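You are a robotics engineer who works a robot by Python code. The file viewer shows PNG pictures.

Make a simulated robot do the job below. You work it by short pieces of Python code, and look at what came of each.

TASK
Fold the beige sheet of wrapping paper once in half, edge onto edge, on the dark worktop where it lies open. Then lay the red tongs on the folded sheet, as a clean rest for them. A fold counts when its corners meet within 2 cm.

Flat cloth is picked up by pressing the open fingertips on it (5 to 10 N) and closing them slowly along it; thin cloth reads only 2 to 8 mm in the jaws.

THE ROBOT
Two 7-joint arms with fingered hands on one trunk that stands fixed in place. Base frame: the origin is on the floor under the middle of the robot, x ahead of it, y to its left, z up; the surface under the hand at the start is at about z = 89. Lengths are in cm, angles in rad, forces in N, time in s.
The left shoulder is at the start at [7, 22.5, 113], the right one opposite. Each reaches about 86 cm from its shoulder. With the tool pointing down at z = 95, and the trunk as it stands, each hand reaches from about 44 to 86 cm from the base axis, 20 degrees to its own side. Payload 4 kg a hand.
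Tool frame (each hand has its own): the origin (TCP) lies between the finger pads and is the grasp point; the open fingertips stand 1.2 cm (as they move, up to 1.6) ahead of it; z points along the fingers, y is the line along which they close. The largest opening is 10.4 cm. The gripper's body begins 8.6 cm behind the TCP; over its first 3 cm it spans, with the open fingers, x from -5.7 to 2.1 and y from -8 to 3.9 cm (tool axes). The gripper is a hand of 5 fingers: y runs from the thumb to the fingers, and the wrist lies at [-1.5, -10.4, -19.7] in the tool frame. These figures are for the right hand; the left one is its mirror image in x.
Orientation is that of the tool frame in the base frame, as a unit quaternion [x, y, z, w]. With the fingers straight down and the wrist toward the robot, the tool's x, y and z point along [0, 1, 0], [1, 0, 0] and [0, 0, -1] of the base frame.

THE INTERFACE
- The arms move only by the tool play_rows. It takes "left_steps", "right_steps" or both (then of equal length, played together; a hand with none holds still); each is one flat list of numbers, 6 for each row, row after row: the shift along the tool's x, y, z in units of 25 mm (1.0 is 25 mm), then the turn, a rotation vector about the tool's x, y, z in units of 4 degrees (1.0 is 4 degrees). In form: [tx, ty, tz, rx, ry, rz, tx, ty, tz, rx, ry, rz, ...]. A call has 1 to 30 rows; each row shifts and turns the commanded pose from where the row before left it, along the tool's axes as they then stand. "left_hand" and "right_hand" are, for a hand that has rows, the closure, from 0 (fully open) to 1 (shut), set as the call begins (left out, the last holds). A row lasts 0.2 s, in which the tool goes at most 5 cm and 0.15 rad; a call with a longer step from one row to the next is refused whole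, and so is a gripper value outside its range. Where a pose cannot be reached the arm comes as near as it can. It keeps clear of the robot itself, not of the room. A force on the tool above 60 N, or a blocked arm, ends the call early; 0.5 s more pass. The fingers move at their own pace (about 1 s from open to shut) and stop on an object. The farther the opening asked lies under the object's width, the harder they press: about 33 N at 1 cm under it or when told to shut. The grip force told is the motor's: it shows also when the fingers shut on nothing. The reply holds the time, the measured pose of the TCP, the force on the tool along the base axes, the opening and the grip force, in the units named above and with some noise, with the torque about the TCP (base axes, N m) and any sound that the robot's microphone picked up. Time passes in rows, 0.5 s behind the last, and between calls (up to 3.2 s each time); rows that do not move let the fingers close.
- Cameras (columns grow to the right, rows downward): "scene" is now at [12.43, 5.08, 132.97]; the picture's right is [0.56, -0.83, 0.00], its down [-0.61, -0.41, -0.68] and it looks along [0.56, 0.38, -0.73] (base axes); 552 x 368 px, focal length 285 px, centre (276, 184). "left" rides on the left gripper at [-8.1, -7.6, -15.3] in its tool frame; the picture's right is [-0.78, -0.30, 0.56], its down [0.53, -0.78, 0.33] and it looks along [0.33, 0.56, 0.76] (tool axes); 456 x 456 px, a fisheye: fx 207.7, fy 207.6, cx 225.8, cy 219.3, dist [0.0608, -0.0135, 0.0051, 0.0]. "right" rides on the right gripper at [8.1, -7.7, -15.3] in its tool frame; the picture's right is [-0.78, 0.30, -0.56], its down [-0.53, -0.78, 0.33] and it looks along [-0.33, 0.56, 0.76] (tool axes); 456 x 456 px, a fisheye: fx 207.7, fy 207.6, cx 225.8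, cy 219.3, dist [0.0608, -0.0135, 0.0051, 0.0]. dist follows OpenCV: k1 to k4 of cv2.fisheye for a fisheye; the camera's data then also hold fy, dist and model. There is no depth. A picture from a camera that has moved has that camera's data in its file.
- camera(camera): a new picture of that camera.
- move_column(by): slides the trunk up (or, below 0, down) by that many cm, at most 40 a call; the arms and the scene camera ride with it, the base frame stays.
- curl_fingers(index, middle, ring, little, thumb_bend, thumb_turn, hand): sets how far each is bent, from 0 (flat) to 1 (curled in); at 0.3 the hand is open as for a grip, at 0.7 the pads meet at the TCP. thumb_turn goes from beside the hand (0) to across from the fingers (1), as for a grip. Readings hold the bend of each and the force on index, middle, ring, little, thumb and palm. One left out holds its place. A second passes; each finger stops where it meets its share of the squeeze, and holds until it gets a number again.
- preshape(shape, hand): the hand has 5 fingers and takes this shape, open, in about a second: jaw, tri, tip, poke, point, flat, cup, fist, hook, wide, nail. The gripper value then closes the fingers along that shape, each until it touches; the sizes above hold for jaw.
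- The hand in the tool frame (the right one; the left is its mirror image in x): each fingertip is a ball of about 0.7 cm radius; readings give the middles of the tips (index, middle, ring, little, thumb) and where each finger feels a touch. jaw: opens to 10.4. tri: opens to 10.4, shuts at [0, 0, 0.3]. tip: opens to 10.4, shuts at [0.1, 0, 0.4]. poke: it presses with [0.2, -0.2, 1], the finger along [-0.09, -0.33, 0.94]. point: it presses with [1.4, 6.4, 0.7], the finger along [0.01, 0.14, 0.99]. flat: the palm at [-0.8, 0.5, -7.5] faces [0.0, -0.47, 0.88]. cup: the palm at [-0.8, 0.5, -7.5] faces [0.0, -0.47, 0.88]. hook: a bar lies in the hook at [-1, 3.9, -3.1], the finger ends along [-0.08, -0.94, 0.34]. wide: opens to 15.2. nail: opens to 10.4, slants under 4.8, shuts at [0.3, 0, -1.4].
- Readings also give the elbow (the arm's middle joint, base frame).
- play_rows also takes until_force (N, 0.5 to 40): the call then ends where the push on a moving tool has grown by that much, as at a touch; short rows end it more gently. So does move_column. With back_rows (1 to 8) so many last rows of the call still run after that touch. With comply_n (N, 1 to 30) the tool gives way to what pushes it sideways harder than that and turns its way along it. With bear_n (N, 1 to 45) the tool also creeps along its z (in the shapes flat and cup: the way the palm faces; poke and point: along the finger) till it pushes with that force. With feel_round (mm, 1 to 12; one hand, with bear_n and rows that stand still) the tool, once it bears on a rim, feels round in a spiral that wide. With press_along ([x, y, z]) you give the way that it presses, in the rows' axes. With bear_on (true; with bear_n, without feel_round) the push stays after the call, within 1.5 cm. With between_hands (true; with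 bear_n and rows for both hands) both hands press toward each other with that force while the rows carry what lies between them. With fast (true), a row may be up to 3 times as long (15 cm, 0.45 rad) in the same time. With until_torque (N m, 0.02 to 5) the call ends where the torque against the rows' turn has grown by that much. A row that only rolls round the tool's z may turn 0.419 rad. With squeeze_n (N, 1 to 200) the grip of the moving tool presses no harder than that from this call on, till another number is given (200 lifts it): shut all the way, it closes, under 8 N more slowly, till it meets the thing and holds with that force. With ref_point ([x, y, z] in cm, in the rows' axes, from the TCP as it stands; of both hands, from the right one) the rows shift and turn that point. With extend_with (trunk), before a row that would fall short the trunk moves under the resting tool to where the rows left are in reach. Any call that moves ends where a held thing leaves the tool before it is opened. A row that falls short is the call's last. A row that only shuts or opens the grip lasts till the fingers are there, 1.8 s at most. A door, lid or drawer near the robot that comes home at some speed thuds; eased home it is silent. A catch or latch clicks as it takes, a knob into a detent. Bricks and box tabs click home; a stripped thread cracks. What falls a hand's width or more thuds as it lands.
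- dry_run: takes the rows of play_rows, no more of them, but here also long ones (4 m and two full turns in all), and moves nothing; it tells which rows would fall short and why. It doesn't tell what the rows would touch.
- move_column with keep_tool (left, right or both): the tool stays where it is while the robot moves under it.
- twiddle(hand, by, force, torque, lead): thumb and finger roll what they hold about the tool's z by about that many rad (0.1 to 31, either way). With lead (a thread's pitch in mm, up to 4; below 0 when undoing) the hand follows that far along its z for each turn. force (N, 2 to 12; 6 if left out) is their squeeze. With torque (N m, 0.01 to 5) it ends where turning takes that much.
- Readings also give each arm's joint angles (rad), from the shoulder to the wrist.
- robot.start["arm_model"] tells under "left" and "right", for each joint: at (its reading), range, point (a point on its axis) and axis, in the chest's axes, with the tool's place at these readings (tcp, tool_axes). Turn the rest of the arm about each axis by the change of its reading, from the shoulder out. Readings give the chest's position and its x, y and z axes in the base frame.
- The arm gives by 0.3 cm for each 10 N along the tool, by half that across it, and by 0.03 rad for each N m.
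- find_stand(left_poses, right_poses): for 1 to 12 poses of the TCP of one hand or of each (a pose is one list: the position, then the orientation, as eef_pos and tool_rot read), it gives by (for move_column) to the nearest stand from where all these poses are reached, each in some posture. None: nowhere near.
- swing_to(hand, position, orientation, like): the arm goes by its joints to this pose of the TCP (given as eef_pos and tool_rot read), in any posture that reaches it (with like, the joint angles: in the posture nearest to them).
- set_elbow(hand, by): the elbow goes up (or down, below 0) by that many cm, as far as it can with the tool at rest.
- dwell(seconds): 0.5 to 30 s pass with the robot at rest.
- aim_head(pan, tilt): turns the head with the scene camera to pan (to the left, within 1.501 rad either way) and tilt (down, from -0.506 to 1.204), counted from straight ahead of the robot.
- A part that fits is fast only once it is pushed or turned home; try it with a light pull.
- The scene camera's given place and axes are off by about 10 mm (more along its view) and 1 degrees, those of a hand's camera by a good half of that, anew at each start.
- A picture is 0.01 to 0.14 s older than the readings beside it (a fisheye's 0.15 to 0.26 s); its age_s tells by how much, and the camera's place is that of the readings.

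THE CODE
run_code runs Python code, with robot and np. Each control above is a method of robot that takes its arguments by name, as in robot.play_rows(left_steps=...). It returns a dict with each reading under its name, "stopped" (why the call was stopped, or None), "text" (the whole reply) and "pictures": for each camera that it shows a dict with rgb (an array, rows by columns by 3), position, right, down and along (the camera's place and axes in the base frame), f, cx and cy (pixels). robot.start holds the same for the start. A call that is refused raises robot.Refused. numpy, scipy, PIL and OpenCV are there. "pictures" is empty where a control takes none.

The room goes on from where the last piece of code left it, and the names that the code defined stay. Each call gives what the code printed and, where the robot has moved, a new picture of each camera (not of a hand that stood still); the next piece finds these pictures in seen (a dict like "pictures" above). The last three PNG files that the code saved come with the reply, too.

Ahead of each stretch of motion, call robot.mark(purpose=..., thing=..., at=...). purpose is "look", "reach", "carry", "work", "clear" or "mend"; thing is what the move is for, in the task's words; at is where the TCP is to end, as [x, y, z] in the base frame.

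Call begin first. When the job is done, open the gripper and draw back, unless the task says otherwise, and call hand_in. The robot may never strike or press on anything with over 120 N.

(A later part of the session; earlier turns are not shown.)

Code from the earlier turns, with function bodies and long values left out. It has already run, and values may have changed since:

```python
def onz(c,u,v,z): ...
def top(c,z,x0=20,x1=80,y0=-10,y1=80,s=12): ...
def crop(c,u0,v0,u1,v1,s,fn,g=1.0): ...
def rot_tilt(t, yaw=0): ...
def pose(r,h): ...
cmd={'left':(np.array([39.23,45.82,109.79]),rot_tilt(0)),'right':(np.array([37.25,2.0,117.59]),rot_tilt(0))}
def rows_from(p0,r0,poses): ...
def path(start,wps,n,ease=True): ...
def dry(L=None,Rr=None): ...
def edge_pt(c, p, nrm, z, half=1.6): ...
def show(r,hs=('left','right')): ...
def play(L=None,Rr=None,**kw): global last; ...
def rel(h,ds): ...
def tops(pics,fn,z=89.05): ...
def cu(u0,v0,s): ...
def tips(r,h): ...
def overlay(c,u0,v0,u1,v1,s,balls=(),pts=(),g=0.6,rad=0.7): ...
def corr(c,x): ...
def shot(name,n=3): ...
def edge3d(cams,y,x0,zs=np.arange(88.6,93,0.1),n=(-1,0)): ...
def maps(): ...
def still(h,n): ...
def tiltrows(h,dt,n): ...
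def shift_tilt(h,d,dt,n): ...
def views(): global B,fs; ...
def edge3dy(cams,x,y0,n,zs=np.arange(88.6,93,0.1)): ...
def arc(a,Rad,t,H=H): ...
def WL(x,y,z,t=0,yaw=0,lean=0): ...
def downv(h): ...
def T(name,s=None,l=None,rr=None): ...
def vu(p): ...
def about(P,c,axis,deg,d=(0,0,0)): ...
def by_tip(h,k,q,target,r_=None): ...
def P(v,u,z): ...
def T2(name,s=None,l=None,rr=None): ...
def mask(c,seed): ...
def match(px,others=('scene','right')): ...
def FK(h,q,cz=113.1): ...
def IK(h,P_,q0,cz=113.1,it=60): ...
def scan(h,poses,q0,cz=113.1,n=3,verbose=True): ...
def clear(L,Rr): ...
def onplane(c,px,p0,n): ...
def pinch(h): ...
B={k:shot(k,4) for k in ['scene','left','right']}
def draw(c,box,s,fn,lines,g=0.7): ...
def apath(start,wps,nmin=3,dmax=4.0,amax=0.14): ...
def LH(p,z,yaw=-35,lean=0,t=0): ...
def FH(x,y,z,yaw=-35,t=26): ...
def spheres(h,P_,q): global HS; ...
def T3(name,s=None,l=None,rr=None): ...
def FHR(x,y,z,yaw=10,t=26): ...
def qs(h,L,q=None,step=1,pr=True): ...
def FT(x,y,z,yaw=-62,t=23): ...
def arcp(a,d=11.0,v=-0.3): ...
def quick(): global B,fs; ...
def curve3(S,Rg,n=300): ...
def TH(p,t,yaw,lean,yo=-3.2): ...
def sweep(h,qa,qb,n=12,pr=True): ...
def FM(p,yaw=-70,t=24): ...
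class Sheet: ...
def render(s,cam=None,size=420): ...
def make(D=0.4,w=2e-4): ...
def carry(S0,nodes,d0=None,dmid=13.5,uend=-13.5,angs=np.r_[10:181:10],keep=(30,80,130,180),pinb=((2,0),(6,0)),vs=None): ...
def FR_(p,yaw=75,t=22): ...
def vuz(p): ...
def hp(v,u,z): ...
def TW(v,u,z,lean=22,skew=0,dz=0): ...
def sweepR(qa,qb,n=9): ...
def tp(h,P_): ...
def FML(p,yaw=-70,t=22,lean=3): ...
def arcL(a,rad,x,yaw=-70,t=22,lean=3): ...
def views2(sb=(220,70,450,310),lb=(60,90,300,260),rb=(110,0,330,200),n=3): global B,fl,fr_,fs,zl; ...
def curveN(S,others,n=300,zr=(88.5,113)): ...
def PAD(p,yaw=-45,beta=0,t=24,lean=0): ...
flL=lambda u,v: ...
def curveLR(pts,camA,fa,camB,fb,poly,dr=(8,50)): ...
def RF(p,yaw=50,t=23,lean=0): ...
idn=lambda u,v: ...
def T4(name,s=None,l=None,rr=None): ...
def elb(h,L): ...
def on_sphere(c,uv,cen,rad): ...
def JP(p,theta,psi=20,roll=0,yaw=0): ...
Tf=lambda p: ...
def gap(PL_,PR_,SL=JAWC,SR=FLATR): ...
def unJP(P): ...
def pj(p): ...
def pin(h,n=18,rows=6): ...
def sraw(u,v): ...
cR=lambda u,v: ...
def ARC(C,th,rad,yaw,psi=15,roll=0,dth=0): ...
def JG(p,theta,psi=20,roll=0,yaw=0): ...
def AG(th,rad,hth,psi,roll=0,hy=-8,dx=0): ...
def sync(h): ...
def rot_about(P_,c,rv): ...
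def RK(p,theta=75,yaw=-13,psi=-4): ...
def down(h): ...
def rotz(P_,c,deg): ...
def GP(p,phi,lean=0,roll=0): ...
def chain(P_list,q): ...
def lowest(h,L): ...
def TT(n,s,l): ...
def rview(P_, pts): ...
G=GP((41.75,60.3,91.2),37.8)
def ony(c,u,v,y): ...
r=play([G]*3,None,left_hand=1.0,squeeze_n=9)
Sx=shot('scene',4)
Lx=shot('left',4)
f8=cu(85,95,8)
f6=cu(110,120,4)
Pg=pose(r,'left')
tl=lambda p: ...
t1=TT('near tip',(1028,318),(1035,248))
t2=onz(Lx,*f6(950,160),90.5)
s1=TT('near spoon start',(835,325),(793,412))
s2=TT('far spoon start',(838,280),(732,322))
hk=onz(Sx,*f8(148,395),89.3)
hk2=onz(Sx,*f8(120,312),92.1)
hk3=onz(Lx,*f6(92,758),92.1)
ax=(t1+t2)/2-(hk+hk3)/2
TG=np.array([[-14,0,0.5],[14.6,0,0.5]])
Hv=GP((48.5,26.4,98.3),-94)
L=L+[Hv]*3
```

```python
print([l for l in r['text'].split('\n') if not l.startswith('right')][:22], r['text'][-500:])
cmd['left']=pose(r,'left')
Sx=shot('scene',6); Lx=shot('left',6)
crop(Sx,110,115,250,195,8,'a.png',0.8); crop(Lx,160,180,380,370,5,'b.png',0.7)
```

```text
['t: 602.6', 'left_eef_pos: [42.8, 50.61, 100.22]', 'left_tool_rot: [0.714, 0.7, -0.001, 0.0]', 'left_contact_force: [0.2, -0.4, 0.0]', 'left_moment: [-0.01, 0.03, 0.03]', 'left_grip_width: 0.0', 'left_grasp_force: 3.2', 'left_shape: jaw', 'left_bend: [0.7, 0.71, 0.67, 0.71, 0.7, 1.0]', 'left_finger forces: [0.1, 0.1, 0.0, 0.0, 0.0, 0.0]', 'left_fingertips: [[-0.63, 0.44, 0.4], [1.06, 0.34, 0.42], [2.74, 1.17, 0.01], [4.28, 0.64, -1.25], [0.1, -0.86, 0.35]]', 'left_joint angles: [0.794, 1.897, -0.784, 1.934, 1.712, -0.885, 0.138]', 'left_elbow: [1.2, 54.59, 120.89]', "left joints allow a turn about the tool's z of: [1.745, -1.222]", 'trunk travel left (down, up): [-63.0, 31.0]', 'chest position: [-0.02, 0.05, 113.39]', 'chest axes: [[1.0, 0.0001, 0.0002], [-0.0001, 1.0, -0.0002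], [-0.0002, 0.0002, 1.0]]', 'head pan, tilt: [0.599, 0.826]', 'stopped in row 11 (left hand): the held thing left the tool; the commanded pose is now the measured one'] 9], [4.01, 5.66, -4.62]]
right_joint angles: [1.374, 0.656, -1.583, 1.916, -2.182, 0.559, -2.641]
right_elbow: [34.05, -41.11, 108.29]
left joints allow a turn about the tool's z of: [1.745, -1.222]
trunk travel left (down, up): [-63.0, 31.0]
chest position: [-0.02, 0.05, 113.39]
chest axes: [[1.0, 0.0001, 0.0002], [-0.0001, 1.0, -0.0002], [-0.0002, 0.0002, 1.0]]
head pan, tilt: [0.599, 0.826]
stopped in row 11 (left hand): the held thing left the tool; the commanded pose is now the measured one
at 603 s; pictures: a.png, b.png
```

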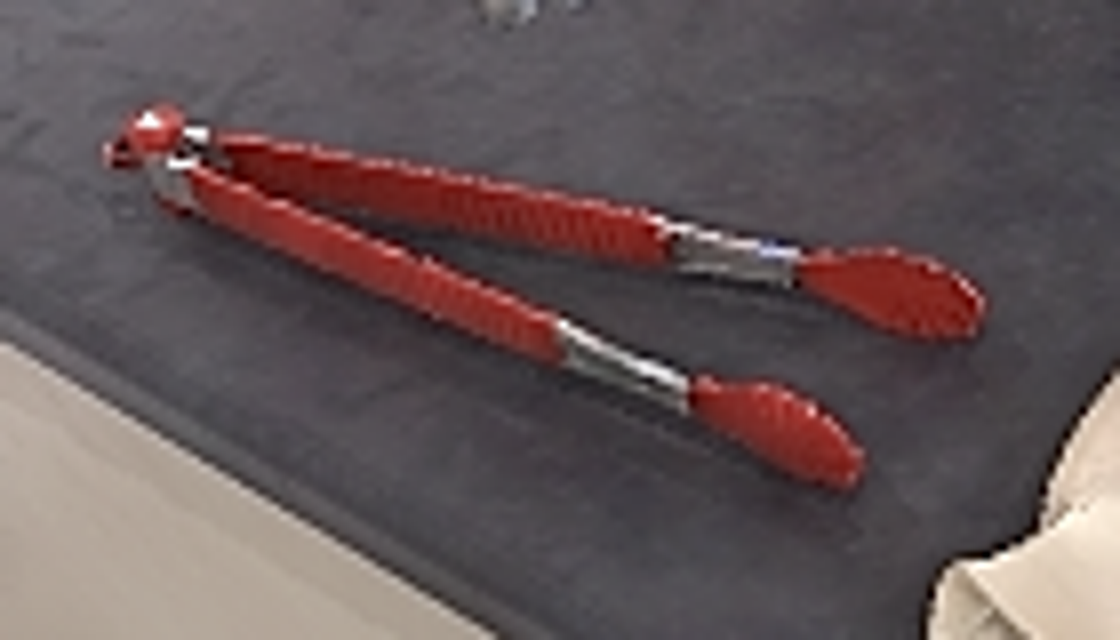

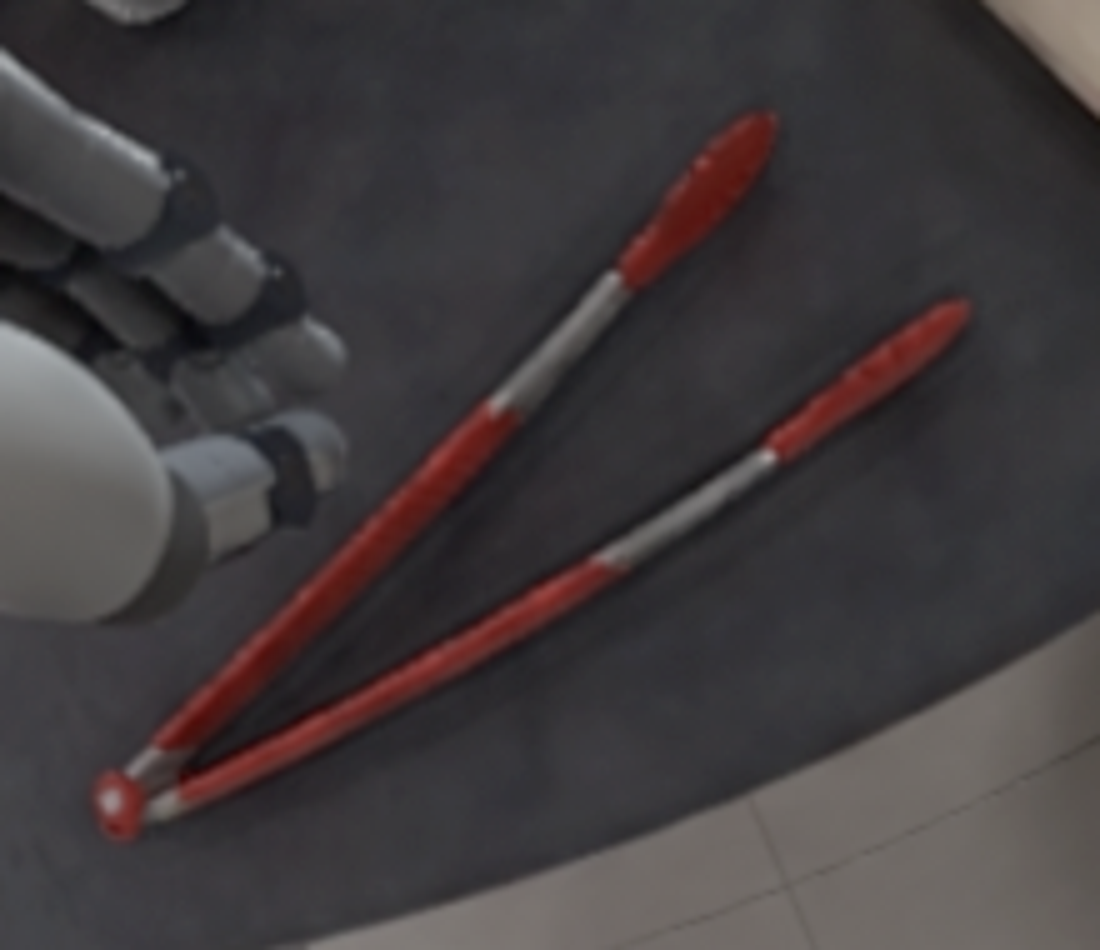

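```python
f8=cu(110,115,8); f6=cu(160,180,5)
a1=TT('near tip',(862,472),(970,303)); a2=TT('near spoon start',(692,392),(772,457)); a3=TT('near handle end',(558,340),(612,568))
b1=TT('far tip',(987,308),(772,115)); b2=TT('far spoon start',(798,270),(628,278)); b3=TT('far handle end',(668,243),(505,410))
hk=TT('top knob',(157,127),(118,803))
mid=(a3+b3)/2; ax=((a1+b1)/2-hk)[:2]; print(np.linalg.norm(ax)); ax/=np.linalg.norm(ax); ang=np.degrees(np.arctan2(ax[1],ax[0])); print(ang,'grasp',hk[:2]+12.5*ax, mid[:2]-ax*(np.dot(mid[:2]-hk[:2],ax)-12.5))
```

```text
near tip [40.4 39.  90.4] 1.1 | left on z=90.7 [40.5 39.  90.7] scene [40.1 38.8 90.7]
near spoon start [39.8 44.5 90.9] 0.4 | left on z=90.7 [39.9 44.5 90.7] scene [39.9 44.8 90.7]
near handle end [39.2 49.  91. ] 0.8 | left on z=90.7 [39.4 49.1 90.7] scene [39.4 49.4 90.7]
far tip [47.1 40.3 90.6] 0.1 | left on z=90.7 [47.1 40.3 90.7] scene [47.  40.2 90.7]
far spoon start [45.2 45.5 91. ] 1.3 | left on z=90.7 [45.5 45.5 90.7] scene [45.3 45.9 90.7]
far handle end [44.2 49.9 90.6] 0.2 | left on z=90.7 [44.2 49.9 90.7] scene [44.1 49.9 90.7]
top knob [38.6 65.1 92. ] 0.4 | left on z=90.7 [38.8 66.3 90.7] scene [39.5 67.1 90.7]
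25.910402596719702
-78.64625042085888 grasp [41.11 52.8 ] [41.07 52.79]
at 603 s; pictures: none, as the robot has not moved
```

```python
G=GP((41.1,52.8,90.55),11.4)
L=path(cmd['left'],[GP((41.3,52.6,96),10),G],11)+[G]
robot.mark(purpose='mend',thing='red tongs',at=[float(x) for x in G[0]])
if 'short' not in dry(L,None):
    r=play(L,None,left_hand=0.25); show(r,('left',)); print(tips(r,'left'))
    if r['stopped'] is None and abs(r['left_contact_force'][2])<3:
        r=play([G]*3,None,left_hand=1.0,squeeze_n=28); show(r,('left',)); print(tips(r,'left'),r['left_touch'])
Sx=shot('scene',4); Lx=shot('left',4)
crop(Sx,110,105,250,195,8,'a.png',0.8); crop(Lx,110,120,410,370,4,'b.png',0.7)
```

```text
t 605.3 stopped None
left pos [41.24 52.74 90.65] cmd [41.1  52.8  90.55] roterr deg [0.13 0.34 0.05] F [-0.2, 0.3, 0.8] M [-0.02, -0.01, -0.01] w 7.69 gf 0.1
   ff [0.0, 0.1, 0.0, 0.0, 0.0, 0.1] tips [[-0.5, 4.45, 0.37], [1.02, 4.65, 0.36], [2.75, 4.74, 0.01], [4.22, 4.76, -1.41], [-0.04, -4.77, 0.29]] elbow [1.38, 53.84, 121.41]
[[45.7  53.13 90.25]
 [45.59 54.66 90.27]
 [45.34 56.38 90.62]
 [45.08 57.82 92.05]
 [36.57 51.75 90.39]]
t 608.0 stopped None
left pos [41.26 52.74 90.63] cmd [41.1  52.8  90.55] roterr deg [0.22 0.27 0.05] F [0.0, 0.2, -0.4] M [0.03, 0.03, -0.04] w 1.53 gf 19.5
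   ff [8.2, 3.2, 0.0, 0.7, 12.0, 0.1] tips [[-0.56, 1.2, 0.29], [1.09, 1.34, 0.36], [2.72, 1.57, -0.16], [4.29, 1.31, -1.17], [-0.08, -0.89, 0.16]] elbow [1.38, 53.84, 121.41]
[[42.55 52.43 90.33]
 [42.36 54.08 90.27]
 [42.26 55.72 90.8 ]
 [41.7  57.2  91.81]
 [40.4  52.49 90.47]] [[-0.51, 0.64, 0.31], [1.08, 0.83, 0.3], None, [4.34, 0.87, -0.95], [0.02, -0.4, 0.13]]
at 608 s; pictures: scene, left, a.png, b.png
```

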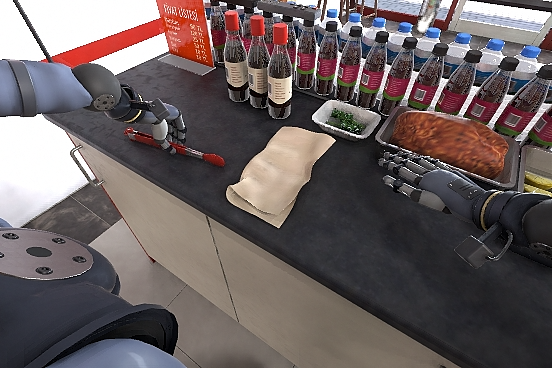

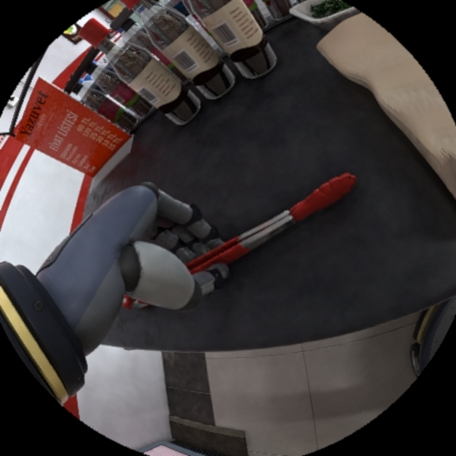

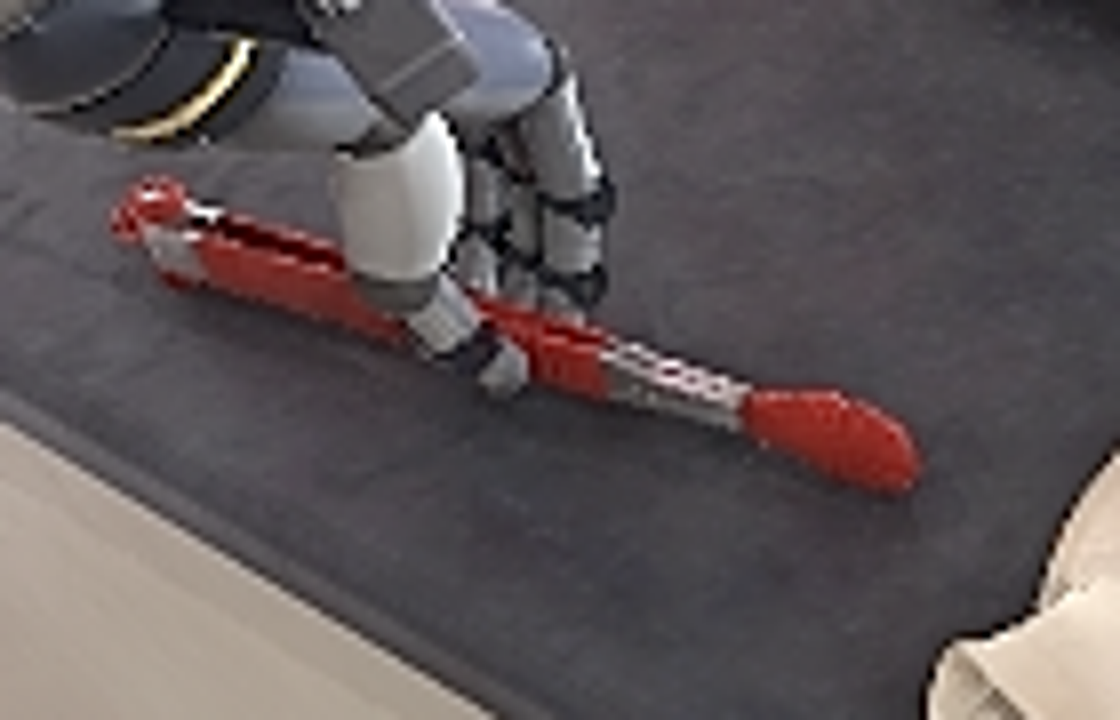

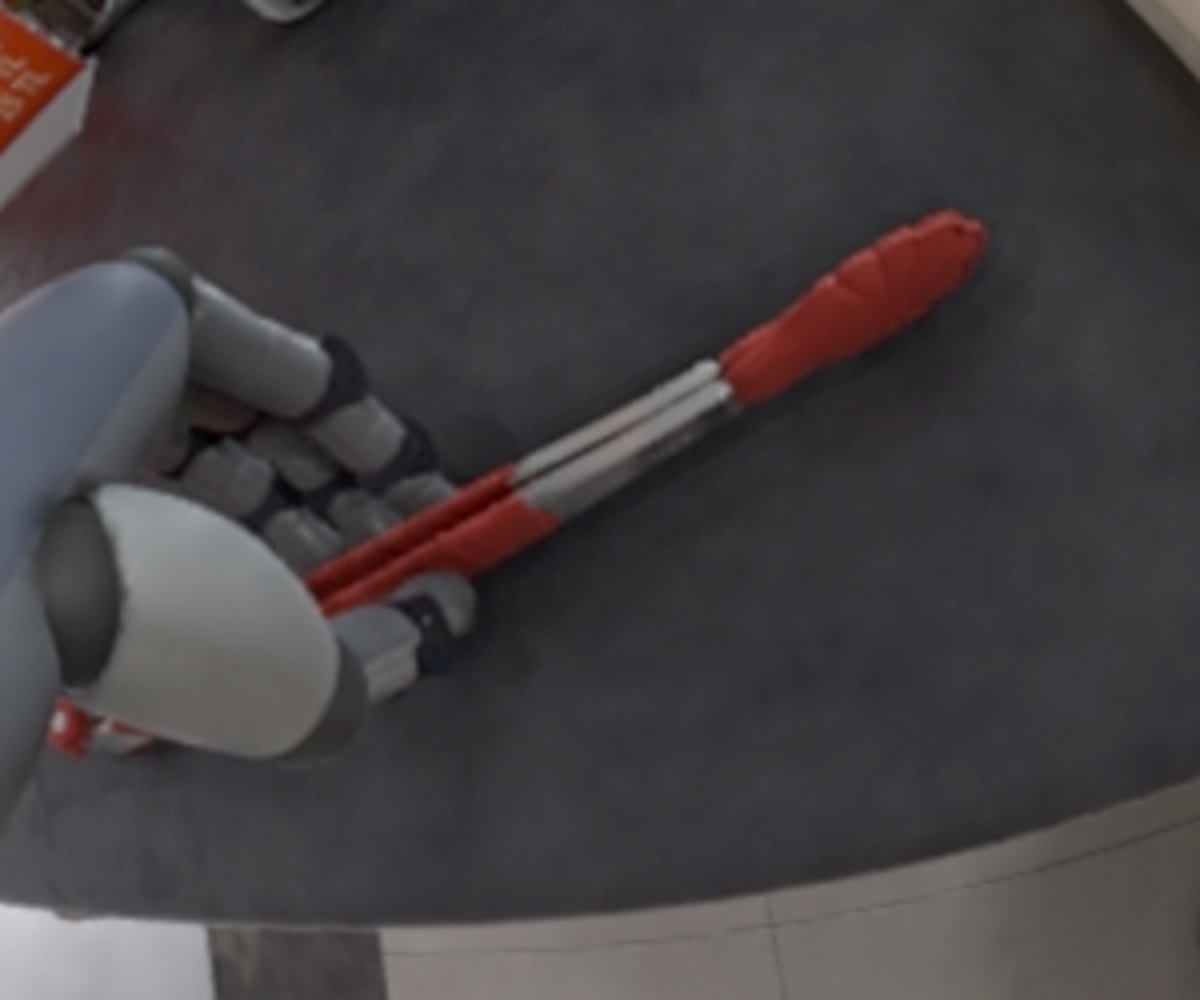

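```python
Pg=pose(r,'left'); f8=cu(110,105,8); f6=cu(110,120,4); Lx0=Lx
t1=TT('tip',(921,470),(985,228)); hk=TT('knob',(155,197),(66,726)); print(tl(t1),tl(hk))
U=GP((41.2,52.6,93.8),10)
L=path(G,[U],5)+[U]*3
robot.mark(purpose='carry',thing='red tongs',at=[48.3,26.4,90.9])
r=play(L,None); show(r,('left',)); print(r.get('left_mean force'),r.get('left_touch'))
Sx=shot('scene',4); Lx=shot('left',4)
crop(Sx,110,105,250,195,8,'a.png',0.8); crop(Lx,110,120,410,370,4,'b.png',0.7)
```

```text
tip [43.4 39.6 90.6] 0.4 | left on z=90.7 [43.3 39.6 90.7] scene [43.4 39.6 90.7]
knob [39.3 66.4 91.4] 0.6 | left on z=90.7 [39.5 67.4 90.7] scene [39.8 67.5 90.7]
[-13.28  -0.51  -0.05] [13.8   0.82 -0.67]
t 609.8 stopped None
left pos [41.14 52.53 93.7 ] cmd [41.2 52.6 93.8] roterr deg [0.   0.   0.07] F [0.7, -0.2, -1.2] M [0.01, -0.04, -0.03] w 0.88 gf 28.3
   ff [15.3, 7.6, 0.6, 0.0, 21.8, 0.0] tips [[-0.19, 1.07, 0.46], [1.09, 1.15, 0.3], [2.72, 1.08, -0.08], [4.18, 1.06, -1.29], [0.23, -1.07, 0.25]] elbow [0.8, 53.6, 122.32]
[0.13, 0.53, -1.09] [[-0.17, 0.72, 0.33], [0.98, 0.58, 0.2], [2.74, 0.42, -0.1], None, [0.25, -0.45, 0.21]]
at 610 s; pictures: scene, left, a.png, b.png
```

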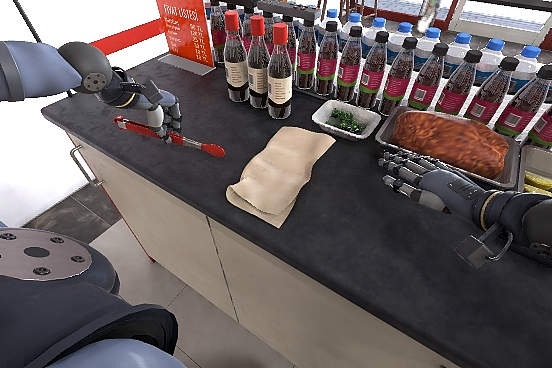

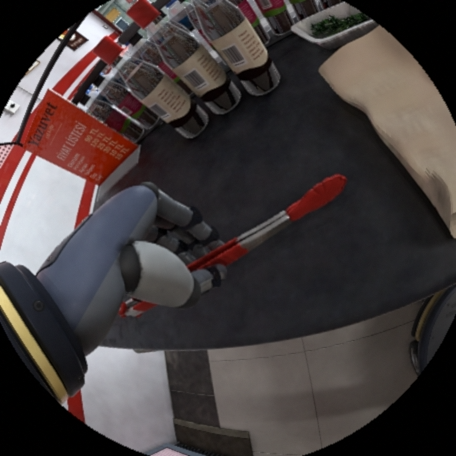

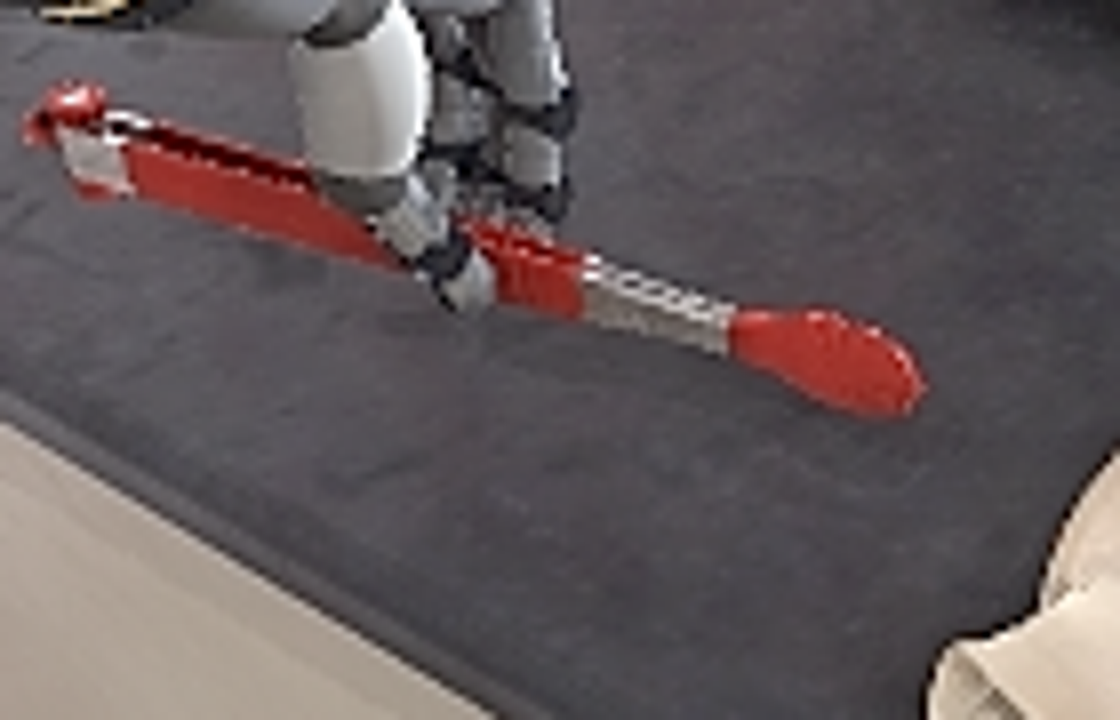

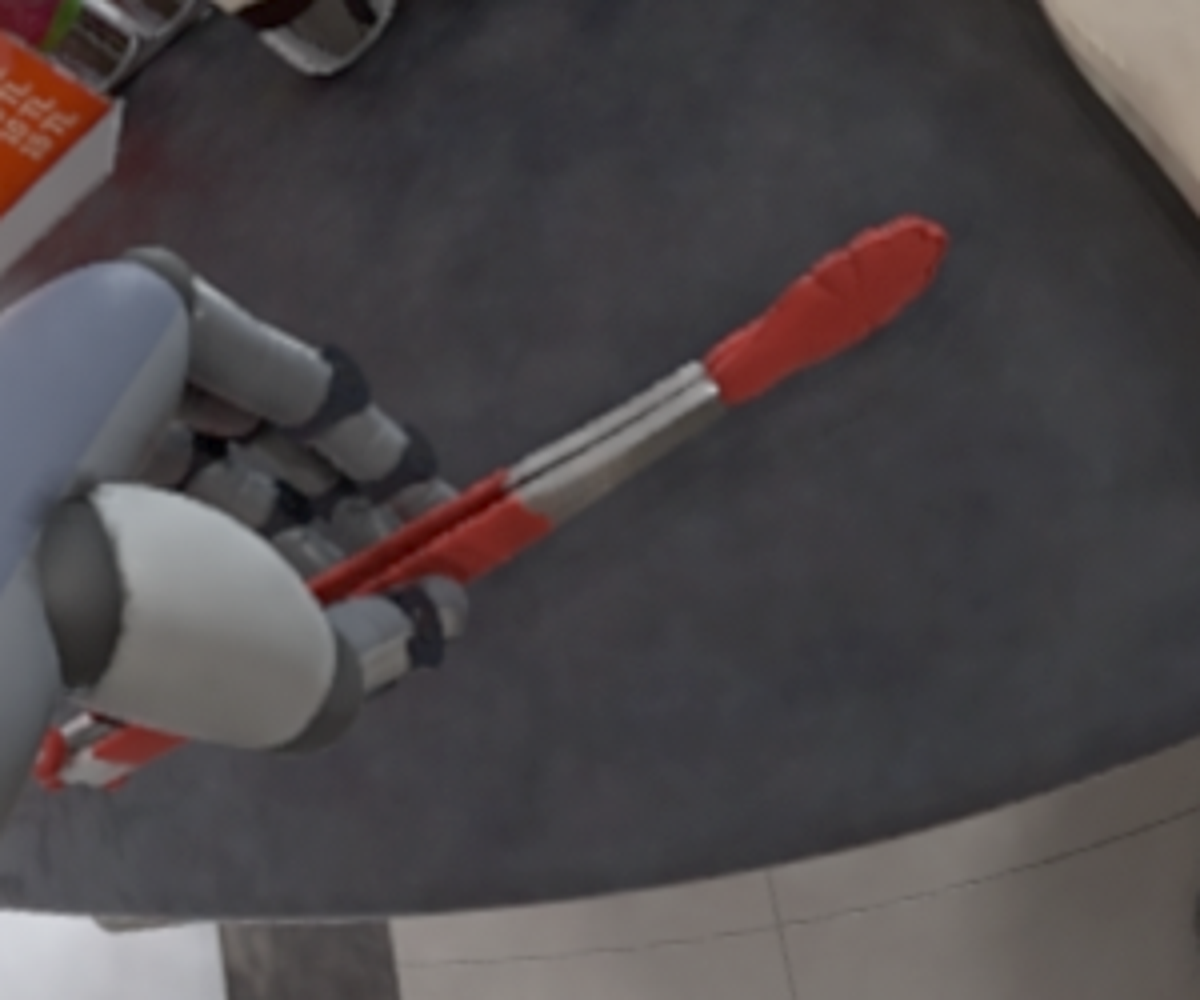

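```python
Pg=pose(r,'left')
t1=TT('tip',(926,388),(945,230)); hk=TT('knob',(75,102),(48,760)); hb=TT('bottom knob',(93,188),(115,780)); ss=TT('spoon start',(730,333),(712,380)); he=TT('handle end',(583,285),(522,498))
print(tl(t1),tl(hk),tl(hb),tl(ss),tl(he))
```

```text
tip [44.1 39.7 92.9] 2.4 | left on z=90.7 [45.  39.4 90.7] scene [46.1 41.7 90.7]
knob [38.6 66.9 94.9] 1.5 | left on z=90.7 [39.5 74.  90.7] scene [41.7 74.  90.7]
bottom knob [38.  67.  92.2] 0.8 | left on z=90.7 [38.3 69.1 90.7] scene [39.  69.5 90.7]
spoon start [42.7 45.3 93.4] 0.0 | left on z=90.7 [44.  45.8 90.7] scene [44.8 48.  90.7]
handle end [41.7 49.7 93.8] 0.2 | left on z=90.7 [43.  51.3 90.7] scene [44.  53.2 90.7]
[-13.1    0.65   0.83] [14.58 -0.   -1.18] [14.83 -0.52  1.49] [-7.42  0.25  0.3 ] [-2.86  0.07 -0.06]
at 610 s; pictures: none, as the robot has not moved
```

```python
Hv=GP((48.5,26.4,97.6),-94)
L=apath(cmd['left'],[GP((41.5,51,97.3),6),GP((44.8,37,98.6),-50),Hv],22,amax=0.13); print(len(L))
TG=np.array([[-13,0.6,2.4],[-10.5,0.6,2.5],[15.3,0,0.5]])
print([np.round(P_[0]+P_[1].apply(TG[[0,2]]),0).tolist() for P_ in L[::2]])
L=L+[Hv]*3
if len(L)<=30 and 'short' not in dry(L,None):
    r=play(L,None); show(r,('left',)); print(r.get('left_mean force'),r.get('left_touch'))
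    if r['stopped']: cmd['left']=pose(r,'left')
views2((200,70,420,260),(150,60,450,330),(50,20,270,200),4)
```

```text
23
[[[44.0, 40.0, 92.0], [39.0, 67.0, 94.0]], [[44.0, 38.0, 95.0], [40.0, 66.0, 97.0]], [[43.0, 37.0, 95.0], [41.0, 65.0, 97.0]], [[41.0, 34.0, 96.0], [44.0, 62.0, 98.0]], [[39.0, 32.0, 96.0], [48.0, 59.0, 98.0]], [[37.0, 30.0, 96.0], [52.0, 53.0, 98.0]], [[35.0, 28.0, 96.0], [56.0, 48.0, 98.0]], [[35.0, 28.0, 96.0], [59.0, 42.0, 98.0]], [[34.0, 27.0, 96.0], [61.0, 37.0, 98.0]], [[35.0, 27.0, 96.0], [62.0, 32.0, 98.0]], [[35.0, 27.0, 95.0], [63.0, 28.0, 97.0]], [[35.0, 27.0, 95.0], [64.0, 25.0, 97.0]]]
t 615.0 stopped None
left pos [48.49 26.37 97.44] cmd [48.5 26.4 97.6] roterr deg [0.12 0.23 0.33] F [-0.3, -0.5, -1.5] M [0.0, 0.02, 0.0] w 0.72 gf 27.8
   ff [14.3, 7.1, 2.5, 0.5, 24.2, 0.0] tips [[-1.16, 0.71, 0.33], [0.91, 0.83, 0.08], [2.75, 0.75, -0.11], [4.11, 0.81, -1.29], [-0.07, -1.25, 0.23]] elbow [24.87, 48.88, 105.47]
[0.11, -0.16, -1.27] [[-1.08, 0.28, 0.36], [0.94, 0.29, 0.11], [2.71, 0.32, -0.12], [4.16, 0.26, -1.02], [-0.08, -0.9, 0.2]]
at 615 s; pictures: scene, left, a.png, b.png, c.png
```

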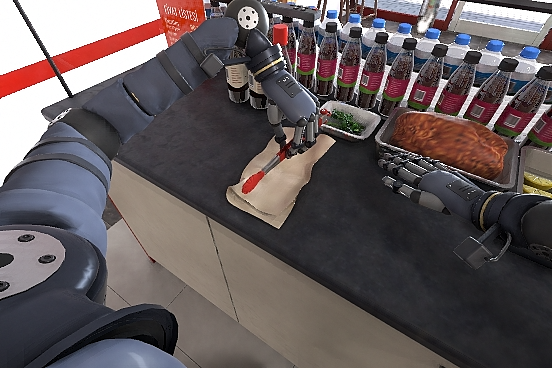

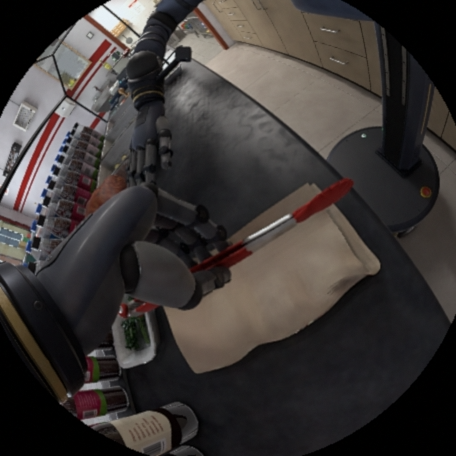

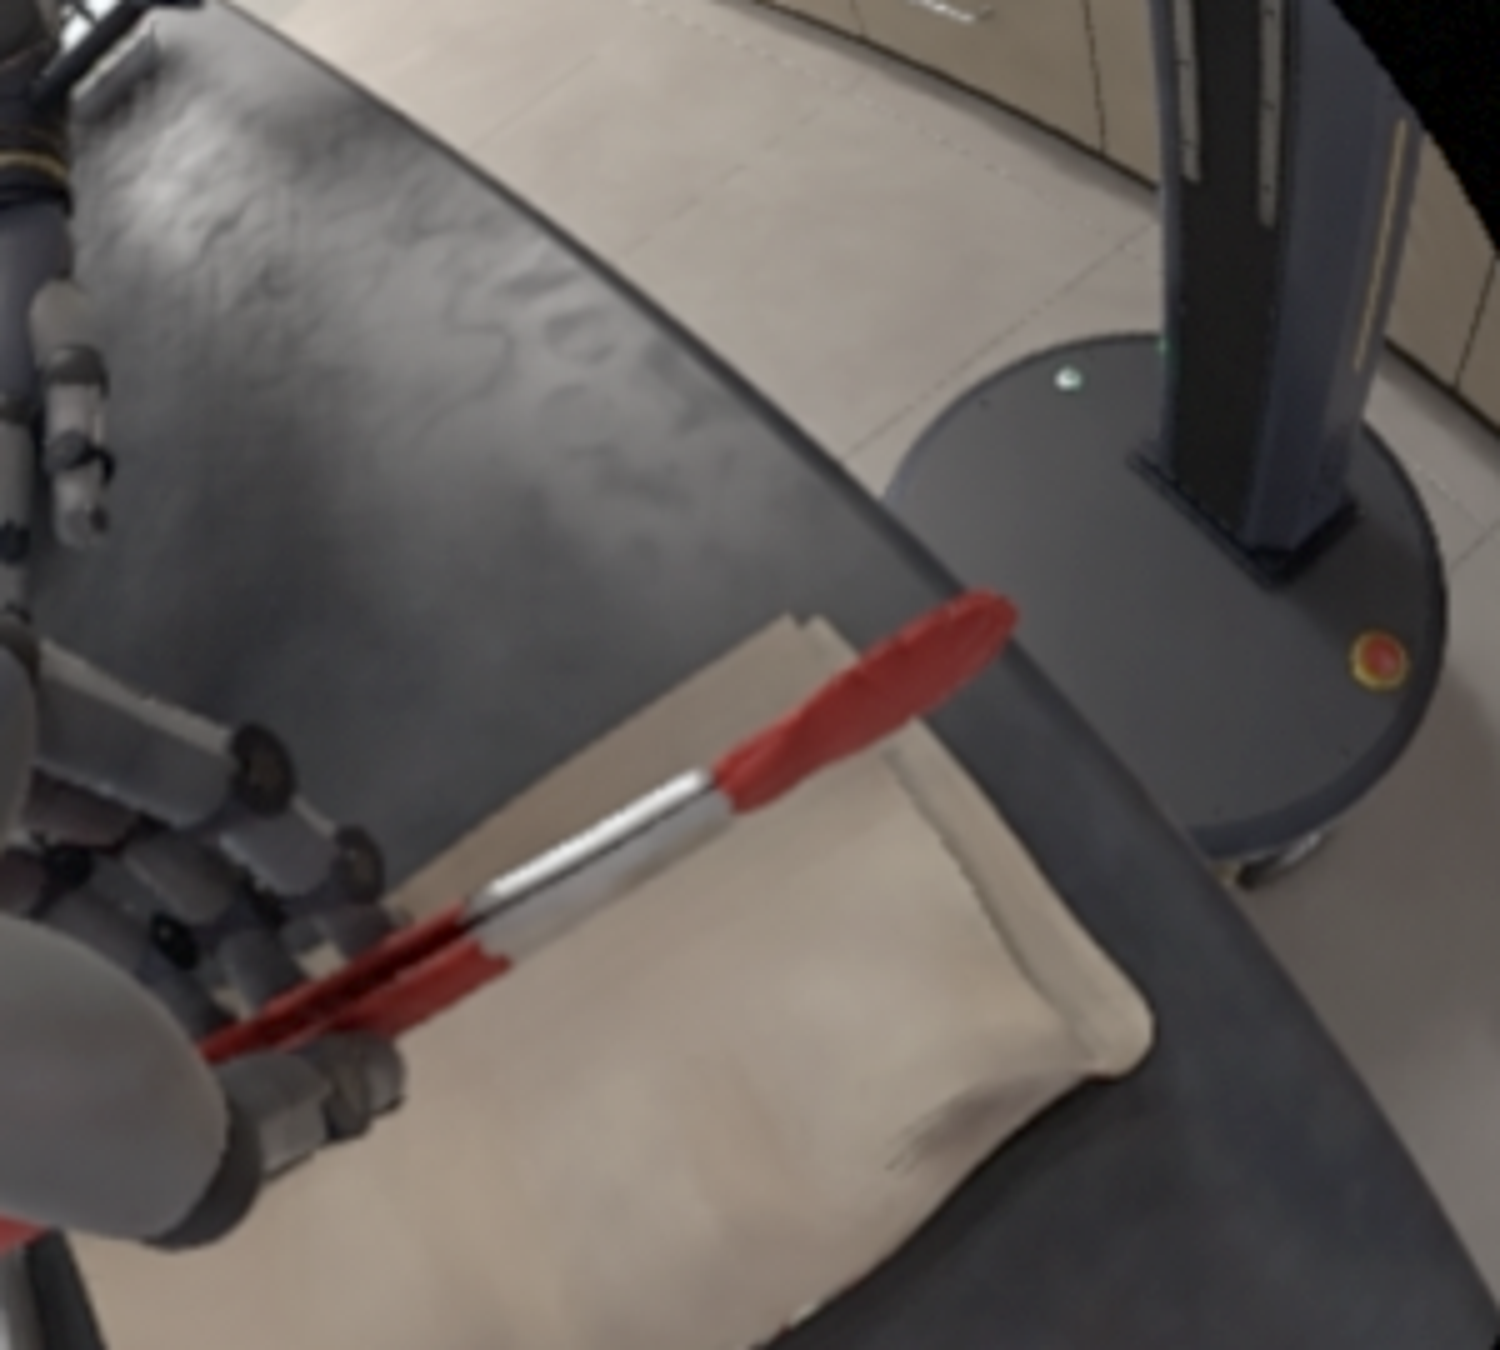

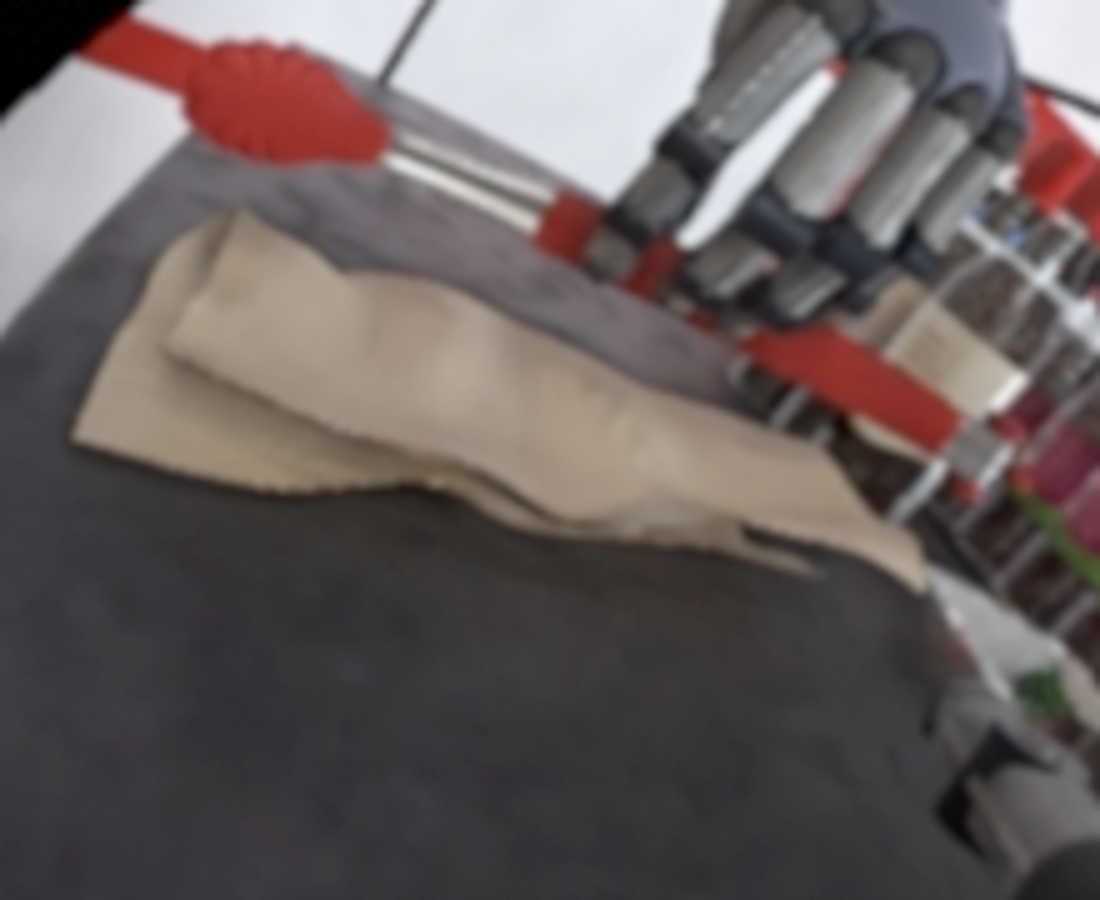

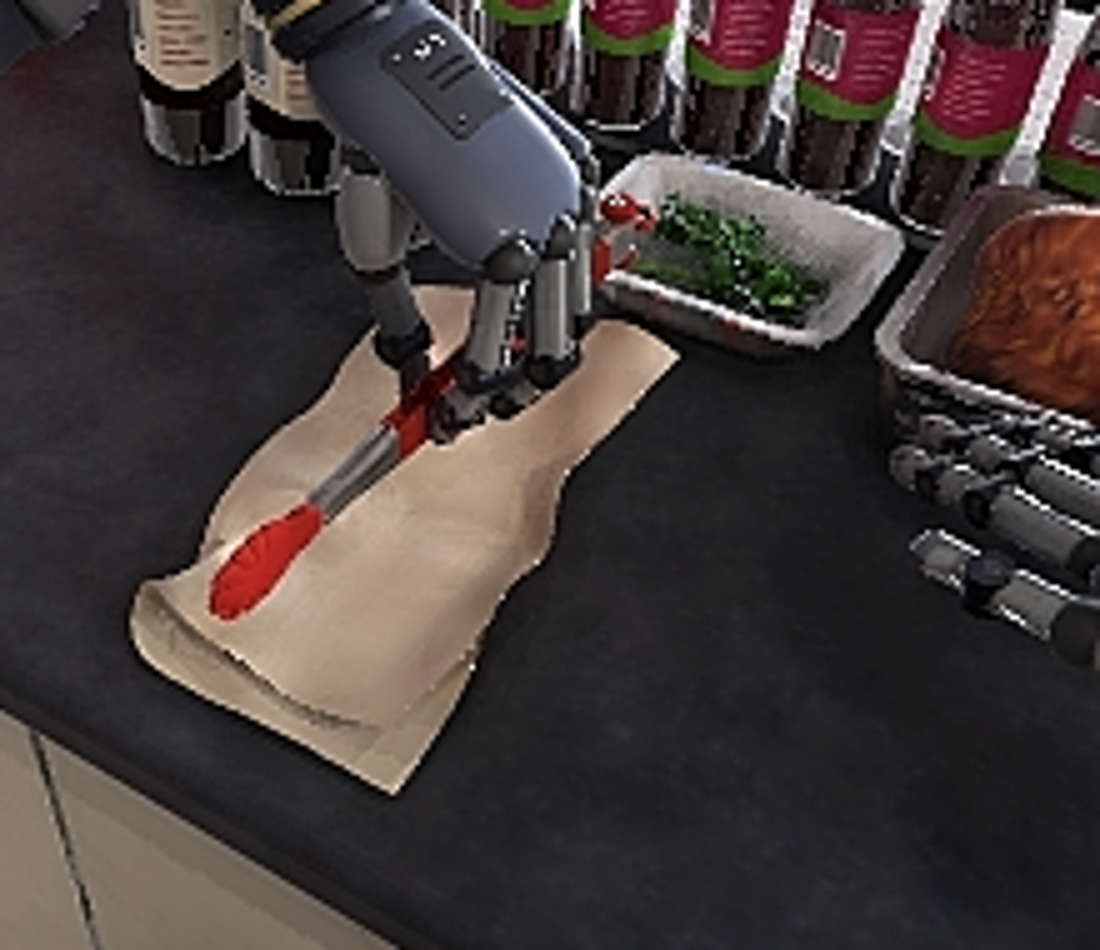

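```python
Pg=pose(r,'left')
t1=T3('tip',(220,617),(1017,603),(183,95)); hk=T3('top knob',(618,208),None,(1010,430)); hb=T3('bottom knob',(625,258),None,(965,492))
ss=T3('spoon start',(316,510),(722,785),(388,143)); he=T3('handle end',(395,435),(485,935),(548,215)); rg=T3('ring',(648,220),None,(1020,475))
print(tl(t1),tl(ss),tl(he),tl(hk),tl(hb))
NL=T3('NL',(385,728),(790,613),(166,352)); NR=T3('NR',(394,795),(818,617),(73,440)); print(NL-NR)
FL=T3('FL',(681,355),None,(925,592))
crop(B['left'],130,220,400,390,4,'a.png',0.8)
```

```text
tip [35.4 27.4 96.1] err 3.6
top knob [61.2 25.7 99.4] err 0.5
bottom knob [61.2 25.2 96.9] err 0.2
spoon start [40.8 27.2 97. ] err 1.4
handle end [45.5 26.9 97.2] err 1.2
ring [62.1 24.7 98.5] err 0.1
[-13.14  -0.16   1.37] [-7.7  -0.31  0.48] [-3.06 -0.37  0.25] [12.7  -0.16 -1.96] [12.78  0.4   0.49]
NL [37.7 22.1 91.5] err 2.2
NR [36.7 21.1 89.1] err 0.5
[1.03 0.95 2.37]
FL [59.6 21.3 94.4] err 0.1
at 615 s; pictures: a.png
```

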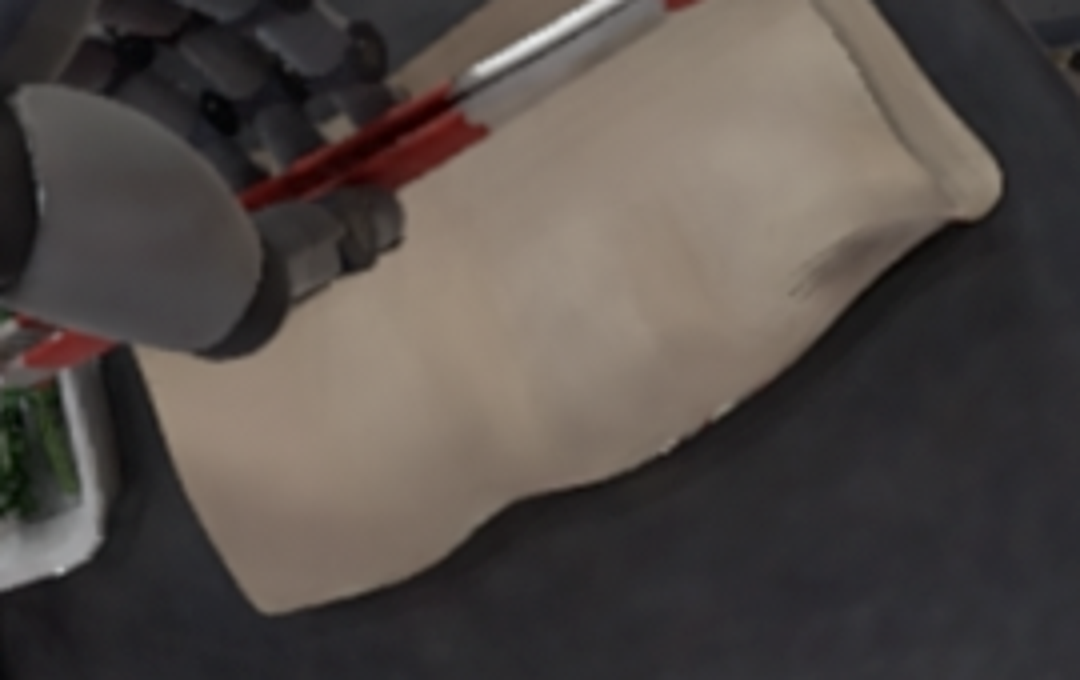

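```python
W=[GP((48.5,26.1,95.0),-94),GP((48.4,26.0,93.8),-94),GP((47.7,26.0,92.25),-94)]
D_=GP((47.65,26.0,91.3),-94,lean=-4.6)
print(np.round(D_[0]+D_[1].apply([[-10.6,-0.16,2.87],[12.75,0.4,0.9]]),1))
L=path(cmd['left'],W,9)+path(W[-1],[D_],4)+[D_]*2
robot.mark(purpose='carry',thing='red tongs',at=[float(x) for x in D_[0]])
if 'short' not in dry(L,None):
    r=play(L,None,until_force=5); show(r,('left',)); print(r.get('left_mean force'),r.get('left_touch'))
    if r['stopped']: sync('left')
views2((200,70,420,260),(150,100,450,400),(50,20,270,200),5)
```

```text
[[36.9 26.9 89.3]
 [60.2 24.7 89.4]]
t 619.0 stopped None
left pos [47.75 25.87 91.28] cmd [47.65 26.   91.3 ] roterr deg [ 0.07  0.1  -0.02] F [-0.3, 0.0, -1.3] M [0.01, 0.01, 0.01] w 0.77 gf 28.2
   ff [9.5, 8.4, 3.5, 0.2, 21.9, 0.1] tips [[-0.43, 0.75, 0.35], [0.97, 0.75, -0.04], [2.72, 0.74, -0.19], [4.05, 0.66, -1.24], [0.44, -1.31, 0.16]] elbow [24.35, 48.87, 103.37]
[0.28, 0.26, -1.16] [[-0.44, 0.26, 0.26], [1.03, 0.3, 0.01], [2.61, 0.19, -0.15], None, [0.43, -0.8, 0.19]]
at 619 s; pictures: scene, left, a.png, b.png, c.png
```

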